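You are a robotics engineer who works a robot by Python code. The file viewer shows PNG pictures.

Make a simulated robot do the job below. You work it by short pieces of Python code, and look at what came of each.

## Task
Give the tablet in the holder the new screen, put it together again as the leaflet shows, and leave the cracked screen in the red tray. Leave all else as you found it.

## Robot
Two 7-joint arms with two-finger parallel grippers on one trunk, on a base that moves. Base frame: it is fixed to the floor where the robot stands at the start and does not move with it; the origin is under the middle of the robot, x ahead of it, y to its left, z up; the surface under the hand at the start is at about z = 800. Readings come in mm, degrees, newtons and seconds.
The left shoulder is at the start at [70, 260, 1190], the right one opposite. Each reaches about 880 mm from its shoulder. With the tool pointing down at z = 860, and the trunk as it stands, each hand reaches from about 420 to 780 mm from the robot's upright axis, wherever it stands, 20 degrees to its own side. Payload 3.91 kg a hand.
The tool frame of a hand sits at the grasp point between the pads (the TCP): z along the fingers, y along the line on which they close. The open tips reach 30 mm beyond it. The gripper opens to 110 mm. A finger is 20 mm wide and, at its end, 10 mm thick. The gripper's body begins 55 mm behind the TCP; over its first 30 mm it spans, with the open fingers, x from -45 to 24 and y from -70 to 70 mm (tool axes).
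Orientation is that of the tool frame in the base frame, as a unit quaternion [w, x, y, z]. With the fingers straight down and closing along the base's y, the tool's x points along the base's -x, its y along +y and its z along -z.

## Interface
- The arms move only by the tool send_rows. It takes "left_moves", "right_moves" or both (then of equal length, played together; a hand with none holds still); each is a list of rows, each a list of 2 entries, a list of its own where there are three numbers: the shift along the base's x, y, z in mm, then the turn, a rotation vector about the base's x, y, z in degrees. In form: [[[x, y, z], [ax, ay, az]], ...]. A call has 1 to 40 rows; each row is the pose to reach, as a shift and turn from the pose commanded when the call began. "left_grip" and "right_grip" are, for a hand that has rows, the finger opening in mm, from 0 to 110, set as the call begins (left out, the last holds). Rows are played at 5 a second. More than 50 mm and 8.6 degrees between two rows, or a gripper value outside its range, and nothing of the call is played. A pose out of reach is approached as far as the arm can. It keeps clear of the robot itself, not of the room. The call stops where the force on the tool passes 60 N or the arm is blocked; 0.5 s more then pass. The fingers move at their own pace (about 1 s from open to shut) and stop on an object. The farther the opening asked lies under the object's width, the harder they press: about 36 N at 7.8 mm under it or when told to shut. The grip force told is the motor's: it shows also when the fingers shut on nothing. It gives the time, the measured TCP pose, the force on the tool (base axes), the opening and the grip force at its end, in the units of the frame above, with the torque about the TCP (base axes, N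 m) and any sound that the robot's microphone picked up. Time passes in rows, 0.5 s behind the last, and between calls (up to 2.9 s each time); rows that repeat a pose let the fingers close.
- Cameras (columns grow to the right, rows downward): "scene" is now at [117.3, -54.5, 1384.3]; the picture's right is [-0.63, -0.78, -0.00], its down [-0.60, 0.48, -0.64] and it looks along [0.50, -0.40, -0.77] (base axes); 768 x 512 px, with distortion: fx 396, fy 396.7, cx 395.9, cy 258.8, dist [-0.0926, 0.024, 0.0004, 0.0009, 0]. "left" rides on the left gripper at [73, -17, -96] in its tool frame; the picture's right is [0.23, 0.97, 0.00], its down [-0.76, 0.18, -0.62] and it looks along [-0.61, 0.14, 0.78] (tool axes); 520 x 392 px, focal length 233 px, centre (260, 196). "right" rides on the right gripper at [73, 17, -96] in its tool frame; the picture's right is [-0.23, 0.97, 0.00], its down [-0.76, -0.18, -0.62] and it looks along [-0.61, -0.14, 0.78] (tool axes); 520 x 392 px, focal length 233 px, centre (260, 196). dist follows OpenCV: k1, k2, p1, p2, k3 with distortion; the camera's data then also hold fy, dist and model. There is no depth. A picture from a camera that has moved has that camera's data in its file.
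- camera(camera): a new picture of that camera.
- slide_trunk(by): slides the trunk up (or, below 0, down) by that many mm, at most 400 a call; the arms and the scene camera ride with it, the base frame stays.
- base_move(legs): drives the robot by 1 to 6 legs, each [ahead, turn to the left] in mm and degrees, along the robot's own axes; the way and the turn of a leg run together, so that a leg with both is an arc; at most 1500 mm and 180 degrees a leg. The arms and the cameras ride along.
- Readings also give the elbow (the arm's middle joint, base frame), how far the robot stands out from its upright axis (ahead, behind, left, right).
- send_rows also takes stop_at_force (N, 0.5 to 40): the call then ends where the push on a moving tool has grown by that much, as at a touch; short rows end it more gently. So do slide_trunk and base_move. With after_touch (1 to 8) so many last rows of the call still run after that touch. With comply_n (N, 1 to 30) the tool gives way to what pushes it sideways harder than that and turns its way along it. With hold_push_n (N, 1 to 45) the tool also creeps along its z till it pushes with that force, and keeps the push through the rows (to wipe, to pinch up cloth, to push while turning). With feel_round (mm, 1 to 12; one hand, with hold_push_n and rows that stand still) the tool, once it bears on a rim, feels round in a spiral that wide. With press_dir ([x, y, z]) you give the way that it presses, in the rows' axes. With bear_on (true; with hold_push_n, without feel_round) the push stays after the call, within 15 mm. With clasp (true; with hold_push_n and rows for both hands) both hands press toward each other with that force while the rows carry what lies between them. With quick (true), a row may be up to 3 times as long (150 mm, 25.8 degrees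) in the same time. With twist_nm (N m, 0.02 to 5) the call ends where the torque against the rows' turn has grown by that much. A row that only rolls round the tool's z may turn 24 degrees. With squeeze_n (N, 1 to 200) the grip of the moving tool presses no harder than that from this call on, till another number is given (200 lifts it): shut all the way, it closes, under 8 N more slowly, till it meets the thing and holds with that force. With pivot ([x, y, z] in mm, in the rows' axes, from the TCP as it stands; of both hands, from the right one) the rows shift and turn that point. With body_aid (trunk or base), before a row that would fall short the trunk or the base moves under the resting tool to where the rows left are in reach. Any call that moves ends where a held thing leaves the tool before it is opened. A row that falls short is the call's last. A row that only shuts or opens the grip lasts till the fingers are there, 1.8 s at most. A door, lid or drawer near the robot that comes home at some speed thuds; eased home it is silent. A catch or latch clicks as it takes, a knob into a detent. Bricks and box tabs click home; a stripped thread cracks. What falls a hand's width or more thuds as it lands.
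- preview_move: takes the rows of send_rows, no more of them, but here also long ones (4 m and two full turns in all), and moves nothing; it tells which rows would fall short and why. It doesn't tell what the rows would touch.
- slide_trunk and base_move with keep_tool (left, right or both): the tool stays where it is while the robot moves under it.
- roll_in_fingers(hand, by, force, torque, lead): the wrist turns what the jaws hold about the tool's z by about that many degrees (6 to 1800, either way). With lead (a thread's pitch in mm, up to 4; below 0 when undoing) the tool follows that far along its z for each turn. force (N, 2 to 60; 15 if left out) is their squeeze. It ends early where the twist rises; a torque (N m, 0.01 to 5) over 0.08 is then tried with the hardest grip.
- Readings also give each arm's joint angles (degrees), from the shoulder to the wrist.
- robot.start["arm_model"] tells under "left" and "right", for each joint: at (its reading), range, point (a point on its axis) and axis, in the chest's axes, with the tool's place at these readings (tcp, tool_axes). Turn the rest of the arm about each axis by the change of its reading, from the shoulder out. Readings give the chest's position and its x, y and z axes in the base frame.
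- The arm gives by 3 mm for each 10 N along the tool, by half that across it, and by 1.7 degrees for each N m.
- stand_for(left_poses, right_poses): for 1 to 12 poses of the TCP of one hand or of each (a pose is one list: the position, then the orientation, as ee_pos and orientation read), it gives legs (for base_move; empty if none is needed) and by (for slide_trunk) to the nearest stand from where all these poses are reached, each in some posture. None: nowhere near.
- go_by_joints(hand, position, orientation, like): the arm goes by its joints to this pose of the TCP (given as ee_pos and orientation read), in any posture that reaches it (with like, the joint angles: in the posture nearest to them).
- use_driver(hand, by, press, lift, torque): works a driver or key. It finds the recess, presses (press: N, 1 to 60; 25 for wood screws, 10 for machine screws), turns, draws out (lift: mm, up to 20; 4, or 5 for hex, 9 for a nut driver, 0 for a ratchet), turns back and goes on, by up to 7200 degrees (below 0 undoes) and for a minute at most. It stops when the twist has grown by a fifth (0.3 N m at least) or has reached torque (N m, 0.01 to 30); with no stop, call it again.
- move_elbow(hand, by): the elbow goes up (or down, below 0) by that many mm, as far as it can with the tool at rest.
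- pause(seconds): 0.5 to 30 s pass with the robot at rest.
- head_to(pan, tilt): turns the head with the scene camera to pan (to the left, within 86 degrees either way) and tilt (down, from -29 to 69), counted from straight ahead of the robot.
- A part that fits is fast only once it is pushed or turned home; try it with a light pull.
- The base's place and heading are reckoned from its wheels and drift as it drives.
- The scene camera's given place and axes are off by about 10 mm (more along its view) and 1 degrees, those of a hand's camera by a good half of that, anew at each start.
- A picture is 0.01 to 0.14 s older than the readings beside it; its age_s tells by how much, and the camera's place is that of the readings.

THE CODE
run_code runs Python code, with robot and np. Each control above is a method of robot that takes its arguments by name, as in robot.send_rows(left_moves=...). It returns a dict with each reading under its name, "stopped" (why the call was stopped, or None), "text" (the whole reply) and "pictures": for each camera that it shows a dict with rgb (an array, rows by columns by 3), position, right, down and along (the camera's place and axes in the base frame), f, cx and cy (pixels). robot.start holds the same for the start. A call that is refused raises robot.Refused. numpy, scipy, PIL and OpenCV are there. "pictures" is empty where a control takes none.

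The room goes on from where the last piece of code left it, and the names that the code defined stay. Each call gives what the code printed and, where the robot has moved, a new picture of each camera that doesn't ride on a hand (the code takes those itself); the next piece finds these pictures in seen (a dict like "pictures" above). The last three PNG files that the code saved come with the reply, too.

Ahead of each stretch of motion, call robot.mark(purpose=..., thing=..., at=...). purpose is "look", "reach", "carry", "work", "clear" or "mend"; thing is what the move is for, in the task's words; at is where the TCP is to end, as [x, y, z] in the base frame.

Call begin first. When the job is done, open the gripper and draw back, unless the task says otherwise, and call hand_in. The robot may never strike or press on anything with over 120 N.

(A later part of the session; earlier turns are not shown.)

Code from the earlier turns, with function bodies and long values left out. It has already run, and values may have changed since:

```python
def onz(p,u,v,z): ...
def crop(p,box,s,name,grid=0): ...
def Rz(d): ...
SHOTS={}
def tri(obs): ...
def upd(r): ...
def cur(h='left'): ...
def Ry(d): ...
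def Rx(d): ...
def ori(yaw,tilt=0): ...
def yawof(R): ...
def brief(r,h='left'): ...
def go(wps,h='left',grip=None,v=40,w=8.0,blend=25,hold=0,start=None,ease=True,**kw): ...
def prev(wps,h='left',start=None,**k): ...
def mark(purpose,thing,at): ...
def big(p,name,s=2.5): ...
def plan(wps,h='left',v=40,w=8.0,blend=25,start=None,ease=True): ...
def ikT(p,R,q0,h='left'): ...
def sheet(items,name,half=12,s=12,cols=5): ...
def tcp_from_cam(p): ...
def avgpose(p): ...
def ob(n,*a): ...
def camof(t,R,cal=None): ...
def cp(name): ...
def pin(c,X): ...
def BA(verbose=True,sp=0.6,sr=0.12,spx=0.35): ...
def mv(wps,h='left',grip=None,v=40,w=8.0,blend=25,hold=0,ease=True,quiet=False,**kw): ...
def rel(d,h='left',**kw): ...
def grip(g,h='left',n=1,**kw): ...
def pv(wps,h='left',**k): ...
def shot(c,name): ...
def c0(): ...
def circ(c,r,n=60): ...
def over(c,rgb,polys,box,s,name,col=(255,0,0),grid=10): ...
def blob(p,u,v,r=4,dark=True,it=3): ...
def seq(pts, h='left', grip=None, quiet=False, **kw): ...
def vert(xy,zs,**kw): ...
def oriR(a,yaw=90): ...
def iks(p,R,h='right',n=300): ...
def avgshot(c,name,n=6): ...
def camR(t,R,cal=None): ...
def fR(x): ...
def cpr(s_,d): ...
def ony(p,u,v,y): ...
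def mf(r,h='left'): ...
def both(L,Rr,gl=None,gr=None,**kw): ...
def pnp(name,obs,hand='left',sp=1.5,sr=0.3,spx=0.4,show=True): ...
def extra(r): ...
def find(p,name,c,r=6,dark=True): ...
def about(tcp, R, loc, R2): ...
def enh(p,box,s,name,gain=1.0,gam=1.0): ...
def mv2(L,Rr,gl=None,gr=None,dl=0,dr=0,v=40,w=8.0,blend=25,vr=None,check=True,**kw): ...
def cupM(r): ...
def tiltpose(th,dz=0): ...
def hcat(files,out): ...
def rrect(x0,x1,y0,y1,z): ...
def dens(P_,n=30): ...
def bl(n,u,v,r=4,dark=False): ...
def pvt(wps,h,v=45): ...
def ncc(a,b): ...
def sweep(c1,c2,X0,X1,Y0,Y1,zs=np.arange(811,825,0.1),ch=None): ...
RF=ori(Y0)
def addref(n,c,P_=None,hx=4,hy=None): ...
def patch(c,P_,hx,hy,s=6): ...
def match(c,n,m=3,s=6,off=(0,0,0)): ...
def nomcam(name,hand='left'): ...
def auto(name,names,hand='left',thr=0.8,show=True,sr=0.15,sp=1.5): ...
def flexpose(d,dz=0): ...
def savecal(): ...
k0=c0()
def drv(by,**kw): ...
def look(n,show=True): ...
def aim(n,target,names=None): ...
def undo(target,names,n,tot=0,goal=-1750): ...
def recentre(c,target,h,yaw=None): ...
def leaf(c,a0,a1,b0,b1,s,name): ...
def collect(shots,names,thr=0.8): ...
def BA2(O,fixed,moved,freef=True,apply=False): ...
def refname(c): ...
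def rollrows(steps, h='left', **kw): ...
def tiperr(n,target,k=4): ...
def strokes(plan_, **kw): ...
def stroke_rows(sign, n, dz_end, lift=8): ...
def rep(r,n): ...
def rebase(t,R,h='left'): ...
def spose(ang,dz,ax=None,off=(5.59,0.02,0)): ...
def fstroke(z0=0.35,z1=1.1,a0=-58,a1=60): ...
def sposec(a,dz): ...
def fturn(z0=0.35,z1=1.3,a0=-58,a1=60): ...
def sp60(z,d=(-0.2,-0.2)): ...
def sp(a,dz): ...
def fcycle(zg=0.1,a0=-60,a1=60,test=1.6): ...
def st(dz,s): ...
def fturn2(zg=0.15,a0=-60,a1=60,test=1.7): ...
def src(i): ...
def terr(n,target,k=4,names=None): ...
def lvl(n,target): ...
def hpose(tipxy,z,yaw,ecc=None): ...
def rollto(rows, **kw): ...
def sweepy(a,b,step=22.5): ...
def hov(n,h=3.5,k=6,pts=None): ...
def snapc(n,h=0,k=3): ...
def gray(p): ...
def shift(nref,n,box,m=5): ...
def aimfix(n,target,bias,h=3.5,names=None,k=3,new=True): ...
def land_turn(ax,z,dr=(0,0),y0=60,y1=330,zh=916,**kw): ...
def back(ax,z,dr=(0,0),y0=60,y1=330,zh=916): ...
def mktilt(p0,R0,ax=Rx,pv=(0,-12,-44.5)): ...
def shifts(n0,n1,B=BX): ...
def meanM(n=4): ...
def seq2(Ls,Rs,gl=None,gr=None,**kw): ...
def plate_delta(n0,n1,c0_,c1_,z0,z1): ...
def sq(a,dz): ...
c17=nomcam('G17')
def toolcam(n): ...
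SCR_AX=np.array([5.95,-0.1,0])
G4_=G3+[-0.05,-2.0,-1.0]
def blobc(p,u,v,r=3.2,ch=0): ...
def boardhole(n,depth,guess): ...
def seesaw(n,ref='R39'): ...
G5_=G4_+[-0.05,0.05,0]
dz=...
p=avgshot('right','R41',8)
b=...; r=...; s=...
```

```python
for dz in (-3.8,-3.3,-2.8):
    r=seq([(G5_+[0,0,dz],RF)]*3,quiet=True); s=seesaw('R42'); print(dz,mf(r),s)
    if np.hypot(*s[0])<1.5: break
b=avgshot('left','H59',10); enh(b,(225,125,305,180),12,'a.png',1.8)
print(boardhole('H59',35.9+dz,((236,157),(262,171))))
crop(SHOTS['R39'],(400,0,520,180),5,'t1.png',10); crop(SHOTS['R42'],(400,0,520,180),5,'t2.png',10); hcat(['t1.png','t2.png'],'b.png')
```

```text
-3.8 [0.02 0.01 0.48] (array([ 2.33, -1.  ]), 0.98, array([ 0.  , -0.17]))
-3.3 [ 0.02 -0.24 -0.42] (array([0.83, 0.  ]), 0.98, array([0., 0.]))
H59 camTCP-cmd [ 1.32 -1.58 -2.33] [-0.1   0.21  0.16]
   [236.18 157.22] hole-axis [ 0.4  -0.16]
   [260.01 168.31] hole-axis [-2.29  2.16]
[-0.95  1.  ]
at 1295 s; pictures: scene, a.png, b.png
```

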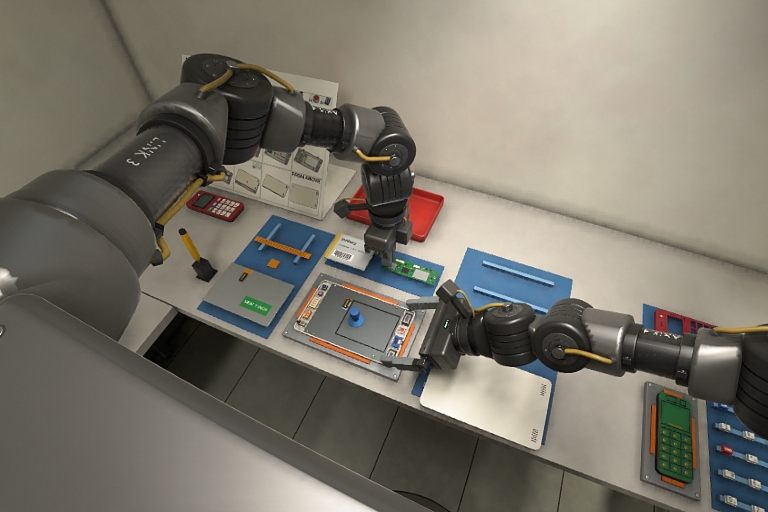

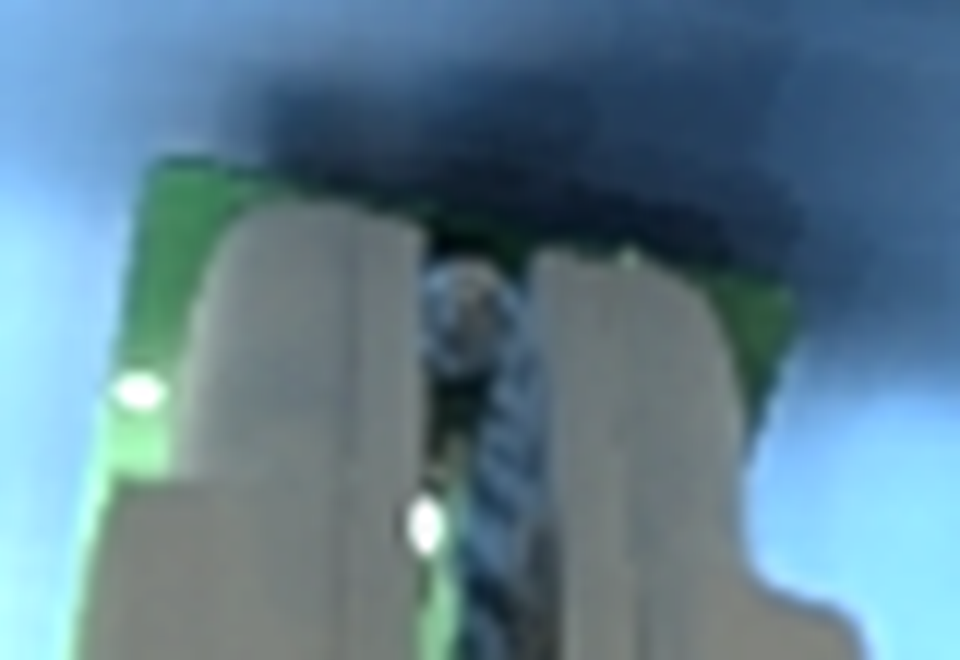

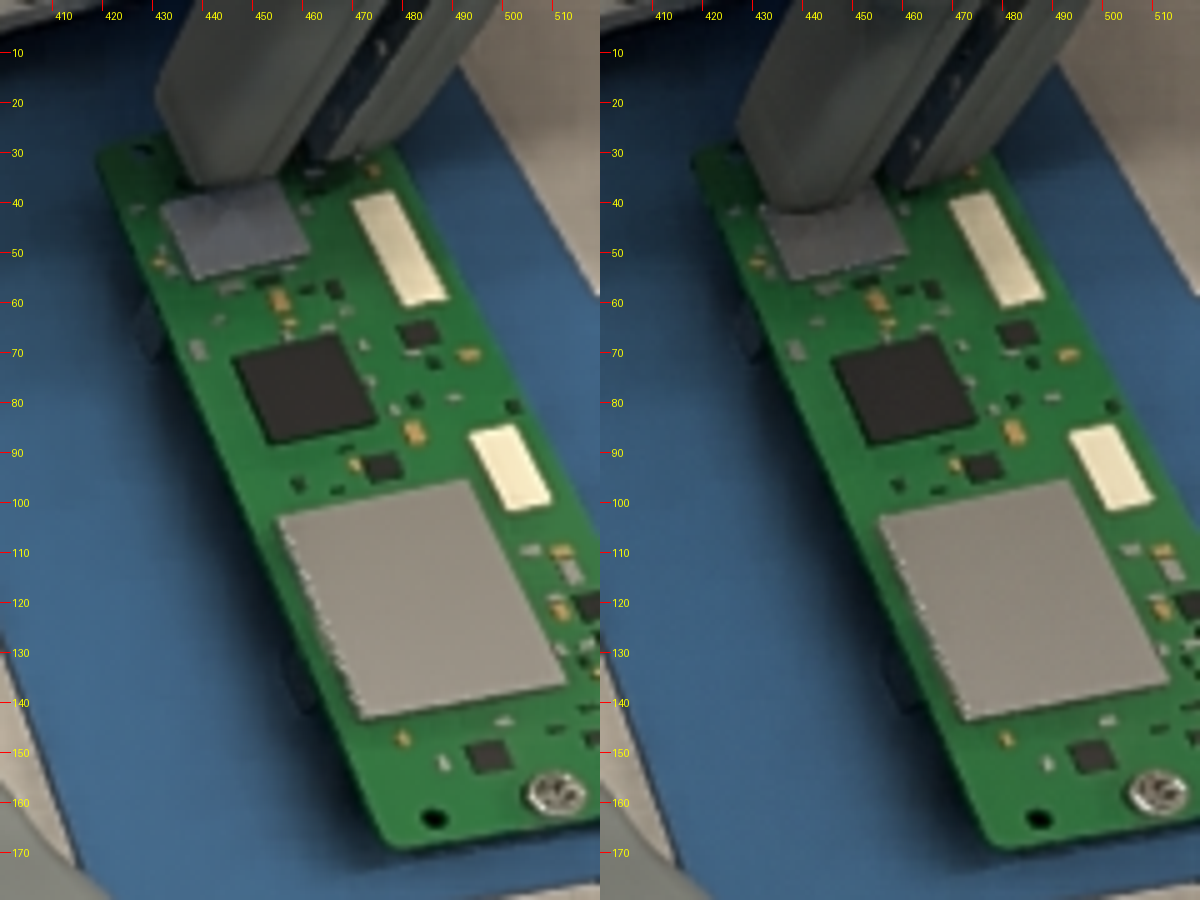

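```python
avgshot('right','R42',4)
r=seq([(G5_+[0.9,0,-3.3],RF)]*3,quiet=True)
avgshot('right','R43',4)
print('board far end',shift('R42','R43',(415,42,490,62),m=5),'finger',shift('R42','R43',(440,2,490,25),m=5) if False else '', 'holder',shift('R42','R43',(300,105,345,130),m=5))
b=avgshot('left','H60',10); print(blobc(SHOTS['H59'],236,157),blobc(b,236,157))
```

```text
board far end (array([0., 0.]), 0.9968065023422241) finger  holder (array([0., 0.]), 0.9853023290634155)
H60 camTCP-cmd [ 2.12 -1.36 -1.77] [-0.12  0.05  0.22]
(np.float64(236.17931687350395), np.float64(157.21673117423535)) (np.float64(234.40972938593592), np.float64(156.96824612857324))
at 1295 s; pictures: scene
```

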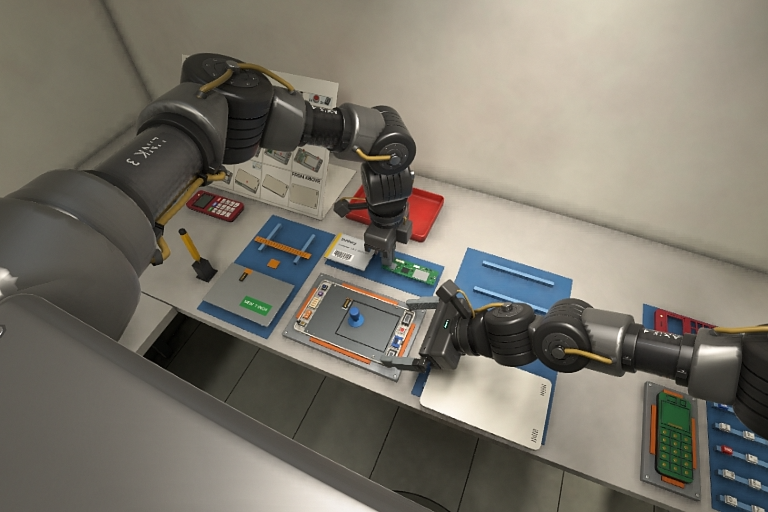

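```python
HAX=G5_+RF@SCR_AX
def hp(yaw,dz,d=(0,0)):
    R=ori(yaw); return (HAX-R@SCR_AX+np.array([d[0],d[1],dz]),R)
mark('carry','screw',hp(89.65,-5.5)[0])
pts=[hp(269.65,-1.5),hp(266,1.5)]+[hp(y,3) for y in np.linspace(266,89.65,22)[1:]]+[hp(89.65,1.5)]+[hp(89.65,0)]*4
r=seq(pts); R90=ori(89.65)
b=avgshot('left','H61',12); enh(b,(205,80,325,180),9,'a.png',1.3)
```

```text
t=1300.9 left T=[609.25 374.28 848.4 ] yaw=89.7 z=[0.0, 0.0, -1.0] F=[ 0.25 -0.25  0.9 ] M=[-0.01, -0.01, 0.0] w=4.7 gf=36.0 q=[87.5, 24.4, -126.3, 76.9, -52.9, 5.5, -122.7] stop=None
   left joints allow a turn about the tool's z of: [60.0, -310.0]
   meas-cmd [-0.32 -1.73 -0.6 ] [0.   0.   0.07]
H61 camTCP-cmd [ 1.05 -0.86 -1.73] [ 0.02 -0.16  0.19]
at 1301 s; pictures: scene, a.png
```

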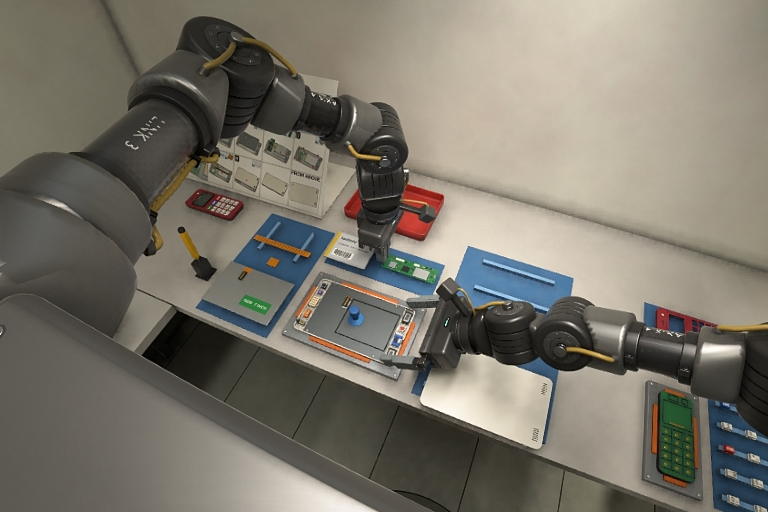

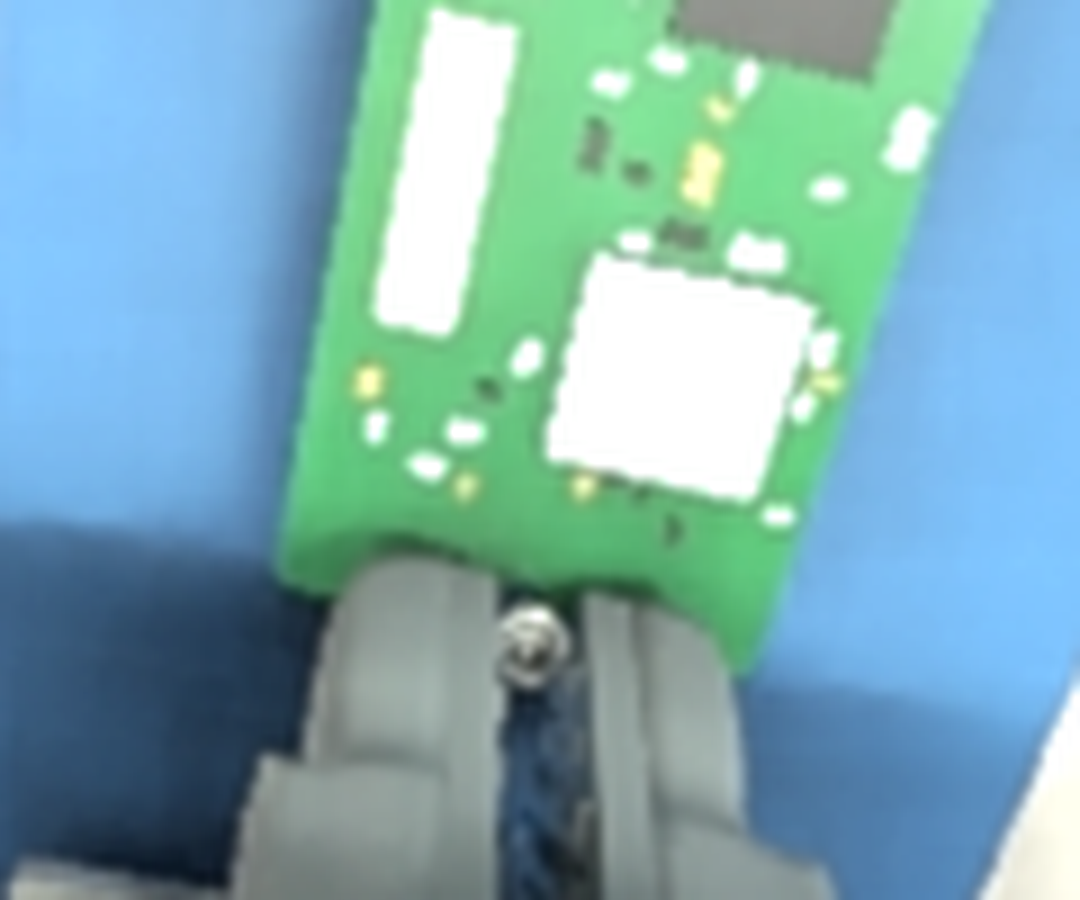

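```python
from scipy.optimize import least_squares
SM0={'A':(594.3,359.35),'B':(614.2,351.9),'C':(617.2,357.85),'D':(619.35,360.8),'E':(623.25,358.75),'F':(616.35,361.85),'H':(624.1,355.7),'I':(597.8,337.2)}
SM={}
for k,(x,y) in SM0.items():
    u,v=pin(c17,[x,y,811.8]); uv=blobc(SHOTS['G17'],u,v,3.6); SM[k]=onz(c17,*uv,812.4)[:2]-np.array([610.45,369.5])
print({k:np.round(v,2) for k,v in SM.items()})
def boardfit(n,R,depth,d0=(0,0),keys='ABCDEFH'):
    p=SHOTS[n]; x=np.array([d0[0],d0[1],depth,0.0])
    def pr(x,k):
        w=Rz(x[3])[:2,:2]@SM[k]+x[:2]+(R@SCR_AX)[:2]; return pin(k0,R.T@np.array([w[0],w[1],-(x[2]-0.6)]))
    for it in range(2):
        obs={k:np.array(blobc(p,*pr(x,k),2.8)) for k in keys}
        s=least_squares(lambda x:np.r_[np.concatenate([pr(x,k)-obs[k] for k in keys])/0.15,(x[2]-depth)/0.5,x[3]/1.0],x,loss='soft_l1'); x=s.x
    print(n,'hole-axis',np.round(x[:2],2),'depth %.2f yaw %.2f'%(x[2],x[3]),'res',np.round(s.fun[:-2]*0.15,1)); return x
x=boardfit('H61',R90,36.6,(0,1.0))
```

```text
{'A': array([-16.16, -10.12]), 'B': array([  3.6 , -17.57]), 'C': array([  6.69, -11.63]), 'D': array([ 8.74, -8.68]), 'E': array([ 12.66, -10.79]), 'F': array([ 5.79, -7.61]), 'H': array([ 13.57, -13.81]), 'I': array([-12.75, -31.99])}
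H61 hole-axis [0.09 0.34] depth 35.82 yaw 0.23 res [-0.1 -0.1 -0.1  0.  -0.  -0.  -0.2 -0.1  0.1  0.1  0.2  0.4  0.2 -0.1]
at 1301 s; pictures: none, as the robot has not moved
```

```python
dd=x[:2].copy(); avgshot('right','R44',4)
def step(dz,n,hold=3):
    global x,dd
    r=seq([hp(89.65,dz,dd)]*hold,quiet=True); s=seesaw('R45','R44'); avgshot('left',n,4)
    x=boardfit(n,R90,35.8+dz,(0,0)); print('   dz',dz,'F',mf(r),'seesaw',s[0]); return np.hypot(*s[0])
for dz in (-2.2,-3.2,-4.0,-4.8):
    if step(dz,'H62')>0.5: break
    if dz==-2.2: dd=dd+x[:2]*0.8
enh(SHOTS['H62'],(225,110,305,175),12,'a.png',1.3)
```

```text
H62 camTCP-cmd [ 2.3  -1.27 -0.99] [ 0.11 -0.12  0.08]
H62 hole-axis [-0.37  0.04] depth 33.77 yaw 0.23 res [ 0.1  0.  -0.1  0.1 -0.  -0.  -0.1 -0.1 -0.  -0.   0.2  0.1  0.1 -0.1]
   dz -2.2 F [-0.64  0.11 -0.12] seesaw [0.   0.17]
H62 camTCP-cmd [ 0.33 -0.66 -1.37] [ 0.05 -0.11  0.13]
H62 hole-axis [ 0.67 -0.83] depth 31.86 yaw 0.50 res [-0.1 -0.   0.  -0.   0.  -0.1 -0.  -0.1  0.1  0.2 -0.1 -0.   0.1  0. ]
   dz -3.2 F [0.13 0.19 0.11] seesaw [0.17 0.  ]
H62 camTCP-cmd [ 0.54 -0.49 -0.75] [ 0.06 -0.11  0.14]
H62 hole-axis [ 0.4  -0.85] depth 31.82 yaw 0.42 res [-0.   0.1 -0.  -0.  -0.1 -0.2 -0.1 -0.1  0.1  0.   0.1  0.2  0.   0. ]
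   dz -4.0 F [-0.22 -0.02 -0.06] seesaw [0.17 0.  ]
H62 camTCP-cmd [ 0.59 -2.5  -2.4 ] [ 0.05 -0.22  0.1 ]
H62 hole-axis [ 0.22 -0.65] depth 30.87 yaw 0.24 res [-0.1 -0.  -0.  -0.1 -0.  -0.  -0.1 -0.1  0.   0.2  0.1  0.3  0.1 -0.1]
   dz -4.8 F [-0.16 -0.14 -0.16] seesaw [ 0.17 -0.17]
at 1304 s; pictures: scene, a.png
```

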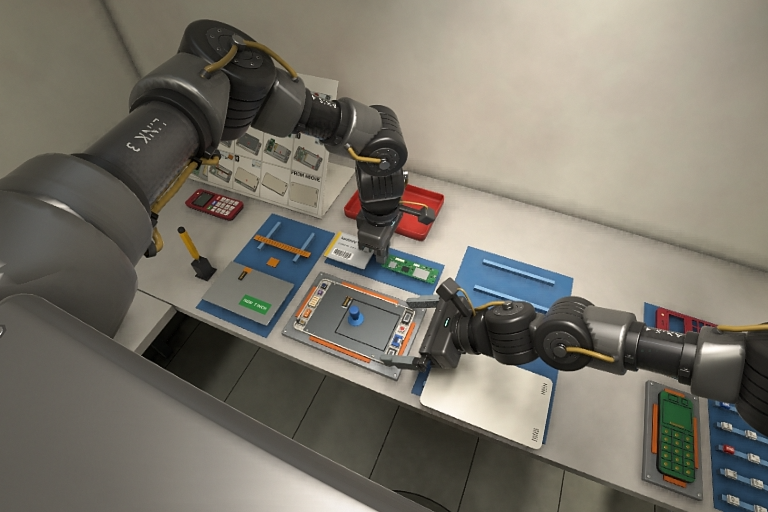

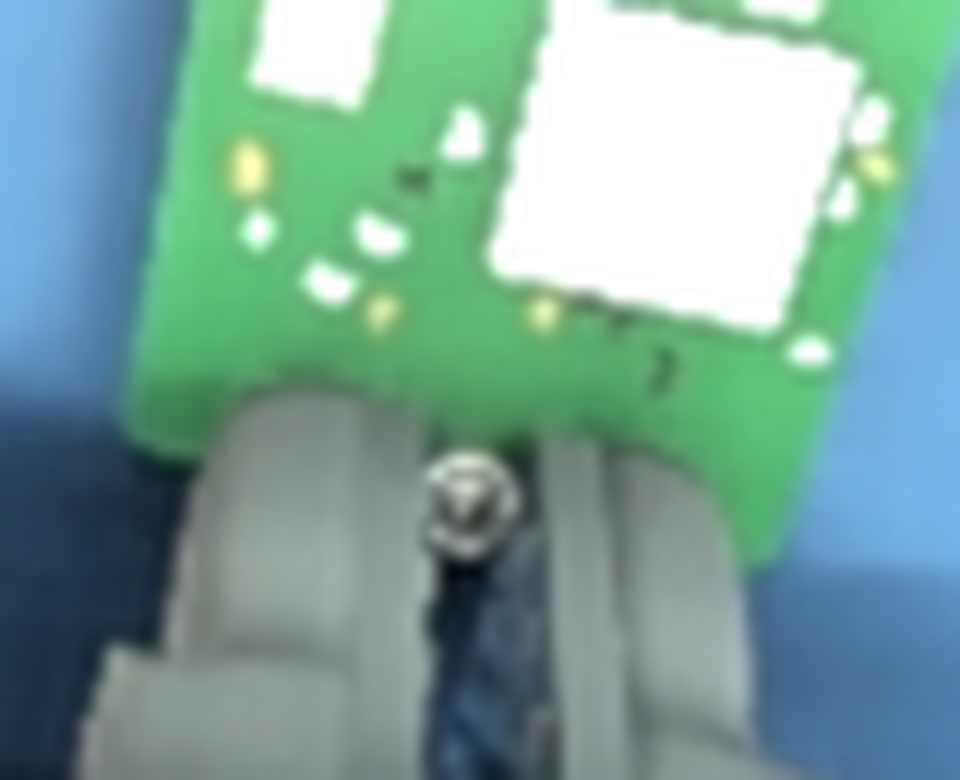

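```python
dd=dd+np.array([0.2,-0.55])
for dz in (-4.9,-5.5,-6.0,-6.5):
    if step(dz,'H63')>0.5: break
enh(SHOTS['H63'],(225,110,305,175),12,'a.png',1.3)
p=avgshot('right','R46',10); enh(p,(410,0,500,60),12,'b.png',1.5,0.8)
```

```text
H63 camTCP-cmd [ 1.43 -1.02 -1.31] [ 0.03 -0.15  0.15]
H63 hole-axis [-0.41 -0.09] depth 30.16 yaw 0.63 res [-0.3 -0.  -0.  -0.2 -0.1  0.   0.   0.1  0.1 -0.1  0.   0.1  0.   0.1]
   dz -4.9 F [-0.41 -0.12 -0.28] seesaw [0.17 0.  ]
H63 camTCP-cmd [ 1.48 -0.83 -0.81] [ 0.03 -0.16  0.15]
H63 hole-axis [-0.16 -0.11] depth 29.94 yaw 0.38 res [-0.1  0.   0.  -0.1 -0.  -0.1  0.1  0.1  0.   0.1 -0.1 -0.1  0.1  0. ]
   dz -5.5 F [-0.06 -0.17 -0.02] seesaw [ 0.17 -0.17]
H63 camTCP-cmd [ 1.16 -1.64 -1.77] [ 0.13 -0.11  0.18]
H63 hole-axis [-0.48  0.01] depth 29.46 yaw 0.41 res [-0.2 -0.  -0.  -0.1 -0.  -0.  -0.  -0.  -0.   0.   0.2  0.3  0.1 -0.1]
   dz -6.0 F [ 0.02 -0.04  0.7 ] seesaw [ 3.33 -2.17]
at 1306 s; pictures: scene, a.png, b.png
```

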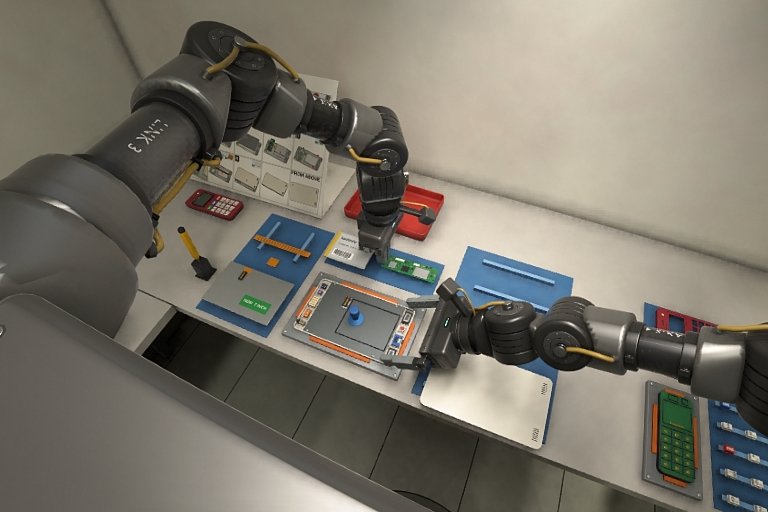

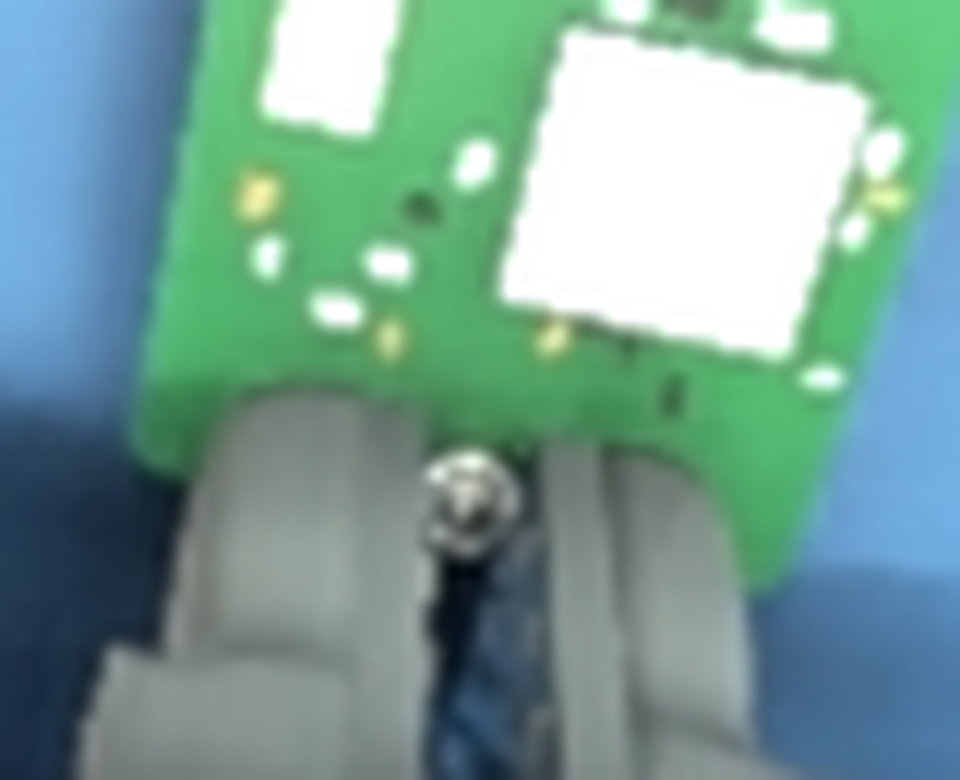

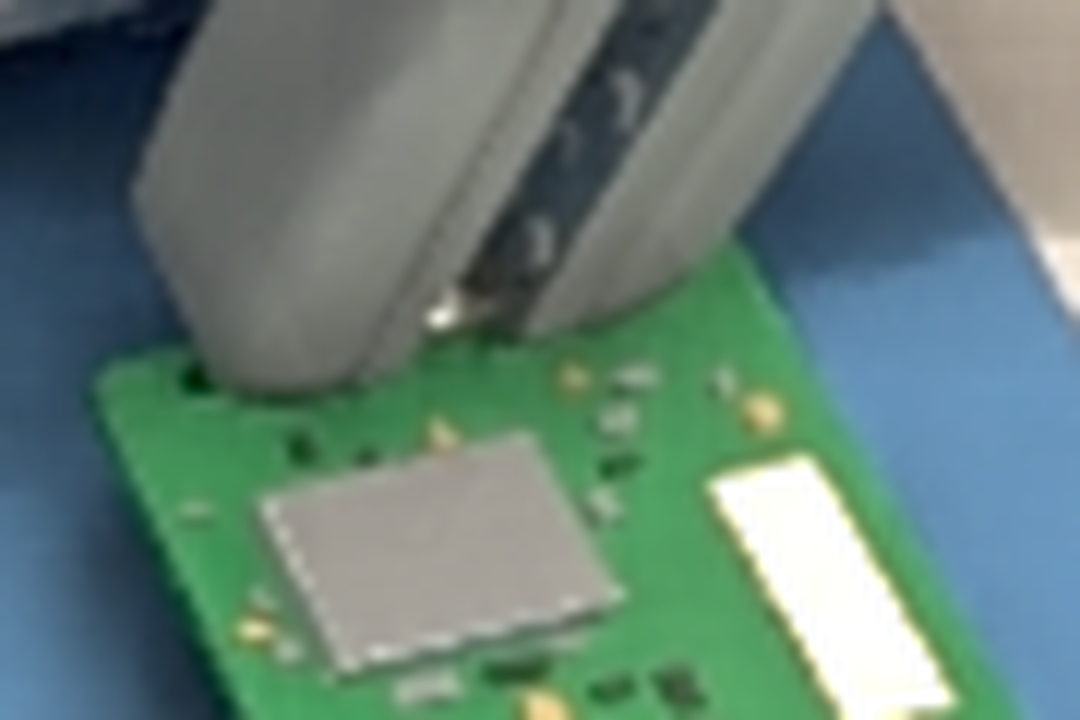

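```python
dd=dd+np.array([-0.3,0])
for dz in (-5.3,-4.9):
    if step(dz,'H64')<1.2: break
mark('clear','screw',hp(89.65,10,dd)[0])
r=seq([hp(89.65,dz,dd)]*4,grip=9,quiet=True)
b=avgshot('left','H65',8); enh(b,(225,110,305,175),12,'a.png',1.3); x=boardfit('H65',R90,30.1,(0,0))
p=avgshot('right','R47',10); enh(p,(410,0,500,60),12,'b.png',1.5,0.8)
```

```text
H64 camTCP-cmd [ 0.15 -1.31 -2.47] [ 0.13 -0.13  0.08]
H64 hole-axis [0.09 0.1 ] depth 30.02 yaw 0.58 res [-0.2  0.  -0.  -0.1 -0.1 -0.1  0.   0.   0.   0.1  0.2  0.   0.  -0. ]
   dz -5.3 F [ 0.15 -0.12 -0.3 ] seesaw [0.67 0.33]
H65 camTCP-cmd [ 0.35 -1.26 -2.67] [ 0.13 -0.12  0.08]
H65 hole-axis [-0.19  0.02] depth 29.73 yaw 0.68 res [-0.1 -0.  -0.  -0.1  0.   0.1 -0.  -0.   0.   0.4 -0.1 -0.1  0.1 -0.1]
at 1308 s; pictures: scene, a.png, b.png
```

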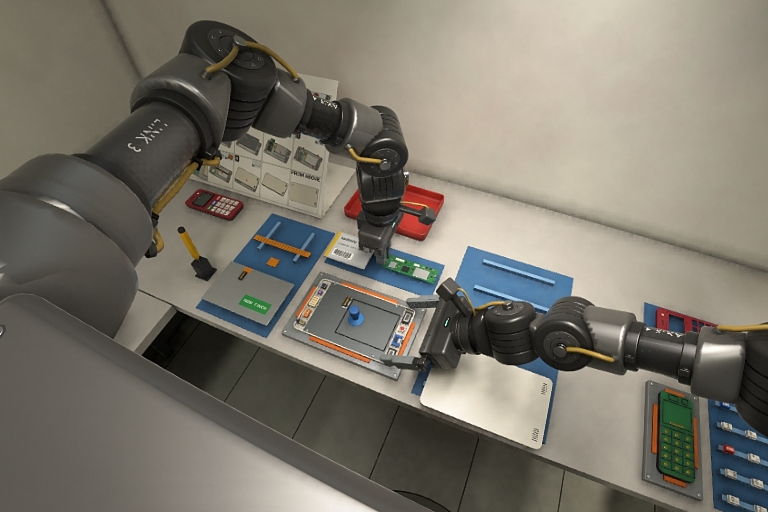

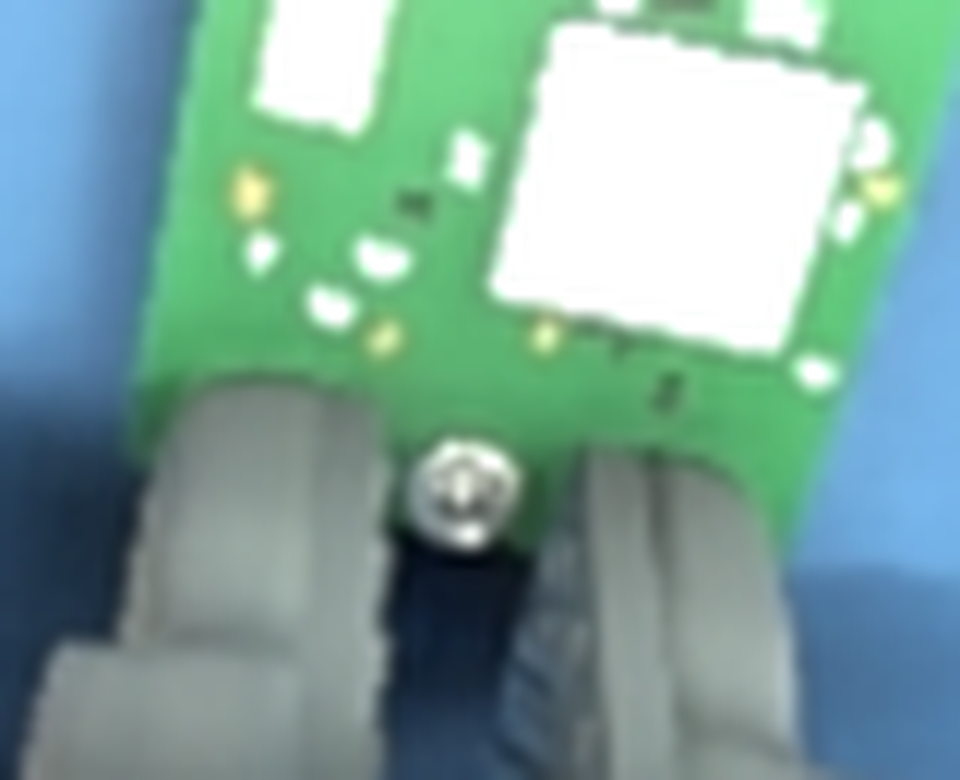

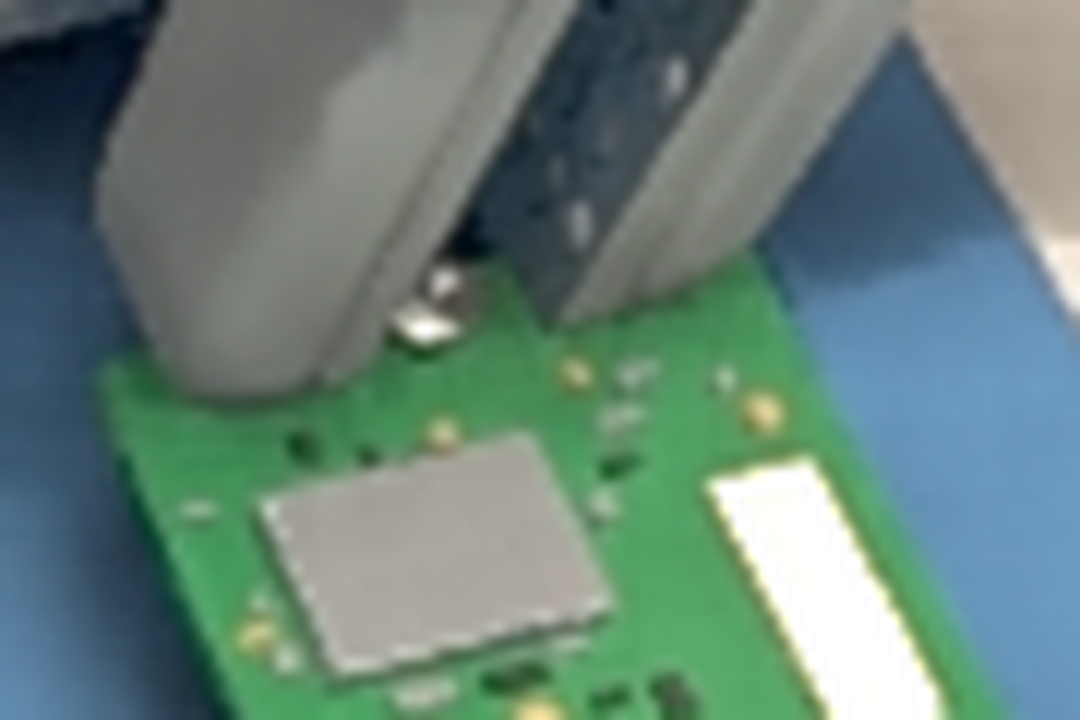

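```python
import inspect
print(list(SHOTS.keys()))
import os,glob
print(os.getcwd(), sorted(glob.glob('*.png'),key=os.path.getmtime)[:40])
p=shot('scene','S21')
from PIL import Image
Image.fromarray(p['rgb']).resize((1536,1024),Image.LANCZOS).save('a.png')
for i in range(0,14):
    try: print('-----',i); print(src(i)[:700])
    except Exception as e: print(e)
```

```text
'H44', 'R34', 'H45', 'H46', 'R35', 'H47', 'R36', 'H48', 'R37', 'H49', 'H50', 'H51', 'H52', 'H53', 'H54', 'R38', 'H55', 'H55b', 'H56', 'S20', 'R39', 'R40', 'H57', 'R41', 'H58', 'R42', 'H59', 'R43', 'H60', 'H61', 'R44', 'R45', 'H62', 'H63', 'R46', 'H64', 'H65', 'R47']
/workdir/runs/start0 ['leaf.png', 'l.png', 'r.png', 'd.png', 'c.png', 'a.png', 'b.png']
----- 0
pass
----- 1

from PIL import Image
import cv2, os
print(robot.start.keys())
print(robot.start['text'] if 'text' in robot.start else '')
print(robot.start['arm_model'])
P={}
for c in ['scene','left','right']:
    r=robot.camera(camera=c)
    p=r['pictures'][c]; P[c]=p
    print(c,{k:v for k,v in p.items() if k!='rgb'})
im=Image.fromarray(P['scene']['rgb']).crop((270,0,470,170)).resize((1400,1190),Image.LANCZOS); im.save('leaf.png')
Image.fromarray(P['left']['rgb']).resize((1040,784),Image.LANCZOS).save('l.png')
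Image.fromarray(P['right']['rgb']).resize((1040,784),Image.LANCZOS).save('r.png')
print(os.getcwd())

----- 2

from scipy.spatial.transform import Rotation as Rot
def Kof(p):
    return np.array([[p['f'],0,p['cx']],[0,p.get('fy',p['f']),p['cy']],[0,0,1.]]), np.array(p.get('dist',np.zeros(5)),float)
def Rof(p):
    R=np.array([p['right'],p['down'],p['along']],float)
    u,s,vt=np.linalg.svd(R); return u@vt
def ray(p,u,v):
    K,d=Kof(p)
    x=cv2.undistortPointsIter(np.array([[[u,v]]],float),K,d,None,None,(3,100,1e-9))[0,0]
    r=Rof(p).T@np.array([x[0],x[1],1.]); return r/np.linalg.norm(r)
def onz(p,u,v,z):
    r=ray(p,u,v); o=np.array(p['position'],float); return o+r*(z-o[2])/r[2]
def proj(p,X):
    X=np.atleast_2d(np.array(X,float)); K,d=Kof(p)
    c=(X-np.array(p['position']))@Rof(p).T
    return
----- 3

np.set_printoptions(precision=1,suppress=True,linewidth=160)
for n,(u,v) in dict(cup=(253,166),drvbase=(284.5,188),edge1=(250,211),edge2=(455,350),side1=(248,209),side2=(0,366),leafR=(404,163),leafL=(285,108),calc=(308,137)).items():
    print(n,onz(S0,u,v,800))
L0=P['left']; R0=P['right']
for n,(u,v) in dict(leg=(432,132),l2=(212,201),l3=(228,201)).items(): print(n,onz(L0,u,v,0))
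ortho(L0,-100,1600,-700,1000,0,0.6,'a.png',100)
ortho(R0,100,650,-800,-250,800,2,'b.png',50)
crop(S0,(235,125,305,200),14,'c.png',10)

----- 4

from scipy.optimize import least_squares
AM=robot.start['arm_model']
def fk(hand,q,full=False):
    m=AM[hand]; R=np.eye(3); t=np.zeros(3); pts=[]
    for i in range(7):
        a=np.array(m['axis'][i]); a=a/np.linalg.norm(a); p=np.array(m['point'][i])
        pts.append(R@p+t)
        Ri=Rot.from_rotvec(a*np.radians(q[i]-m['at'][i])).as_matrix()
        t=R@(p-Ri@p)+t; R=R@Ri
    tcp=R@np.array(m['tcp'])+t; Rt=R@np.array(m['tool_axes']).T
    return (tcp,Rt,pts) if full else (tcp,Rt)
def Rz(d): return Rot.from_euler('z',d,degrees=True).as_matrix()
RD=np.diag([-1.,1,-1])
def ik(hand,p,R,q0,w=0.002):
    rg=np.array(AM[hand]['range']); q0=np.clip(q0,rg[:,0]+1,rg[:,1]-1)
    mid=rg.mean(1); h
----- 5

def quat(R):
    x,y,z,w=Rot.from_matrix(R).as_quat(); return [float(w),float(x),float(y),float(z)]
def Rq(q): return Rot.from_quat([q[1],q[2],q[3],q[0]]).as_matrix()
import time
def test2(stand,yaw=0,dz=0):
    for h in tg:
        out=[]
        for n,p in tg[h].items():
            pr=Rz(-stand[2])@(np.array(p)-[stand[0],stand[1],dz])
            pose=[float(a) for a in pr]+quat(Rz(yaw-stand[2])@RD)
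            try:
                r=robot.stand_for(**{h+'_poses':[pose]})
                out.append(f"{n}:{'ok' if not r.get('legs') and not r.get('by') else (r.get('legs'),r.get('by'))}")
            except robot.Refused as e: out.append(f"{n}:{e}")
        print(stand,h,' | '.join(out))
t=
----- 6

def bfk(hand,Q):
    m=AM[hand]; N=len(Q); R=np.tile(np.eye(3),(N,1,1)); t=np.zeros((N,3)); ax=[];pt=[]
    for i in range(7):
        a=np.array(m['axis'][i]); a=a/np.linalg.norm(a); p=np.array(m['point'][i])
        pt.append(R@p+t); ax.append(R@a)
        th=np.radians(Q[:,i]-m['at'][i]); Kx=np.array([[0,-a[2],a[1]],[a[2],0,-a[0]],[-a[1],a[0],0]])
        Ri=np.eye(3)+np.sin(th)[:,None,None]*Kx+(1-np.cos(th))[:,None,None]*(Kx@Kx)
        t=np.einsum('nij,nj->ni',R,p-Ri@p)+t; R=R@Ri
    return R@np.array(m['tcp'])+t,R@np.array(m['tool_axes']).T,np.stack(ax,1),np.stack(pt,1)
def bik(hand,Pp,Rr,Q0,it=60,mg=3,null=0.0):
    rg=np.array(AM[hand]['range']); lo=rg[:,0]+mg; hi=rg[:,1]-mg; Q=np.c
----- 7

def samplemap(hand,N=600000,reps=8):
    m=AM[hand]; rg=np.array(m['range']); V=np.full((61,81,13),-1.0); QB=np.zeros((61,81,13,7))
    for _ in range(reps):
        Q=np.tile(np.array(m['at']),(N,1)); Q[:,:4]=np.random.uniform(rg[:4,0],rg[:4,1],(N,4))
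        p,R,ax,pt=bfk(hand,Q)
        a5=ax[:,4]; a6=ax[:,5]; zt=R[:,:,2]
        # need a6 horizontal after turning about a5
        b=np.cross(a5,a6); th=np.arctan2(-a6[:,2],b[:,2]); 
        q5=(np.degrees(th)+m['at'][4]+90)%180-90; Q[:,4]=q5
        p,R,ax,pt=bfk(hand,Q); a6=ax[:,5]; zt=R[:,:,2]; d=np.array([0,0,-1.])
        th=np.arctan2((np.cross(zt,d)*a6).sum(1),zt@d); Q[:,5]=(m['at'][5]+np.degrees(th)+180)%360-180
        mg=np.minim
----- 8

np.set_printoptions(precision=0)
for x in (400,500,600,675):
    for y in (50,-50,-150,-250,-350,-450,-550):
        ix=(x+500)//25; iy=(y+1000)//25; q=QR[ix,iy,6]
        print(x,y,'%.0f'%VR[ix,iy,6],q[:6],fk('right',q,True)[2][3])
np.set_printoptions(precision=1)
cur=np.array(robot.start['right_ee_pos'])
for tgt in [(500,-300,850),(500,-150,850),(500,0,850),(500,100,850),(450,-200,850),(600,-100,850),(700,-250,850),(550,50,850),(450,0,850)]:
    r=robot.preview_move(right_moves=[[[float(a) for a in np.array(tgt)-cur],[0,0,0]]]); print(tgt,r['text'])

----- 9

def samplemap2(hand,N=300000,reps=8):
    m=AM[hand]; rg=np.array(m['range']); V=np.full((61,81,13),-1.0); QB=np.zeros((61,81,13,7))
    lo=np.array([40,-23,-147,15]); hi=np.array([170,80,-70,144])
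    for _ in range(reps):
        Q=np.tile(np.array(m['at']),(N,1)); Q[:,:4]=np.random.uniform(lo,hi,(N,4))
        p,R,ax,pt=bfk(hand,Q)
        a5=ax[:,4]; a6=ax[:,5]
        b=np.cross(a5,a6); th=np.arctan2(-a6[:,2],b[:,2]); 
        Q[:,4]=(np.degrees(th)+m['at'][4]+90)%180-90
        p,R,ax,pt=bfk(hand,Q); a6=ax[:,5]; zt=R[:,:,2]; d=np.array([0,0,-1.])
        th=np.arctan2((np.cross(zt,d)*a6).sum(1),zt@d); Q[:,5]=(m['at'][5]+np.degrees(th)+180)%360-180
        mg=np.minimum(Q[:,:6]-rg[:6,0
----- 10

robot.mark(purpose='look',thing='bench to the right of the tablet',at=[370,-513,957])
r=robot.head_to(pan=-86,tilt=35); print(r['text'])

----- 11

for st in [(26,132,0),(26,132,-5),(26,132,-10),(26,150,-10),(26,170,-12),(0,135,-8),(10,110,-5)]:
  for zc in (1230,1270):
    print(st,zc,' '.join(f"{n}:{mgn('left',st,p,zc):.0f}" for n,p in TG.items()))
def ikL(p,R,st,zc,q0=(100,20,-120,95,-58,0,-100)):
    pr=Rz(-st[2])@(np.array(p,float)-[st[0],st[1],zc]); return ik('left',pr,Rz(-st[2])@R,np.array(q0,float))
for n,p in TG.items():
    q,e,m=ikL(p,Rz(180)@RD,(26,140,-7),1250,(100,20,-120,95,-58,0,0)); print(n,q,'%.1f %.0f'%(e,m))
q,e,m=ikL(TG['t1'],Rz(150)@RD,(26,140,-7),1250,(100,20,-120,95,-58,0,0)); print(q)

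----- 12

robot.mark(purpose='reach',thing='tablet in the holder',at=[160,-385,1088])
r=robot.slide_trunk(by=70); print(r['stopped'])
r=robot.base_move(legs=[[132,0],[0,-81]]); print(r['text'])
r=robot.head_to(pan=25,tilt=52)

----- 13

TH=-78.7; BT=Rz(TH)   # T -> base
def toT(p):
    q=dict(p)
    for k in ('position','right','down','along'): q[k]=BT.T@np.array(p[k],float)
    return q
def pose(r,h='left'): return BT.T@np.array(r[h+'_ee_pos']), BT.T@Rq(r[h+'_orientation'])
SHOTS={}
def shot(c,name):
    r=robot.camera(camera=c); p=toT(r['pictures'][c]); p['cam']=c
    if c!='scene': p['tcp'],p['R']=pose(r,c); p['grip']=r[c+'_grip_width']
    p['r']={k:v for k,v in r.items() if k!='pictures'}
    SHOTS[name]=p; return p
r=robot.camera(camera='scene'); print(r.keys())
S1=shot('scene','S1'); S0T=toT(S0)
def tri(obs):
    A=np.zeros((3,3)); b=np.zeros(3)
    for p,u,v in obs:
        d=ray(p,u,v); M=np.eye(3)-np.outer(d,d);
at 1308 s; pictures: a.png
```

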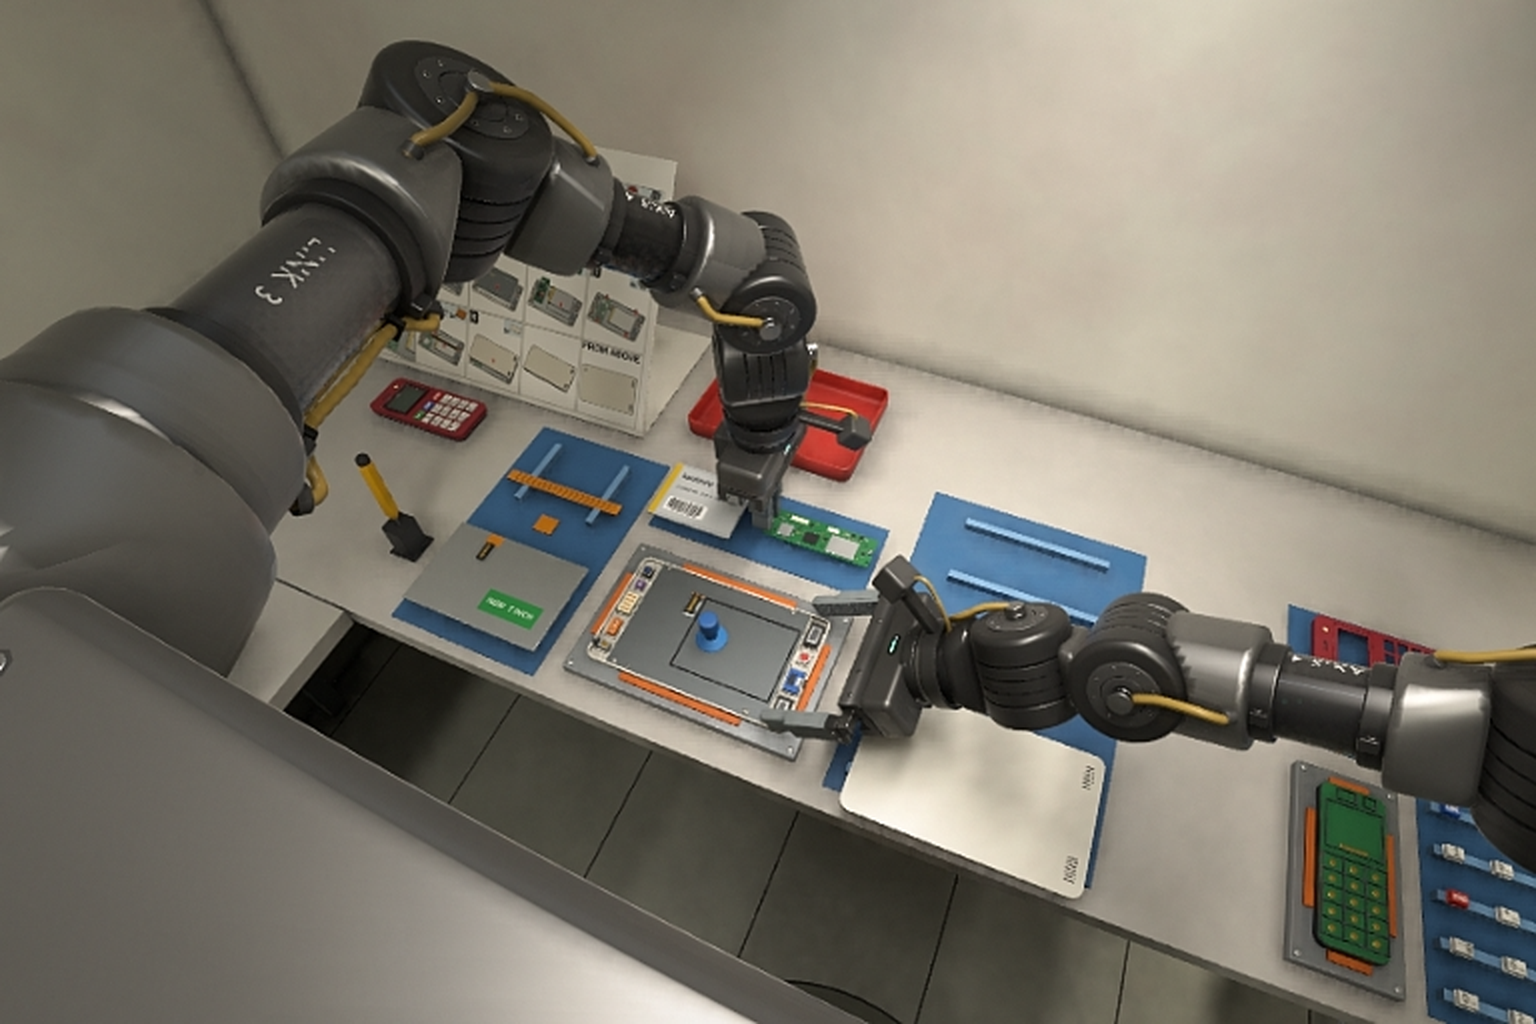

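```python
for n,f in (('A2','a.png'),('A3','b.png'),('A4','c.png')):
    Image.fromarray(SHOTS[n]['rgb']).resize((1560,1176),Image.LANCZOS).save(f)
```

```text
at 1308 s; pictures: a.png, b.png, c.png
```

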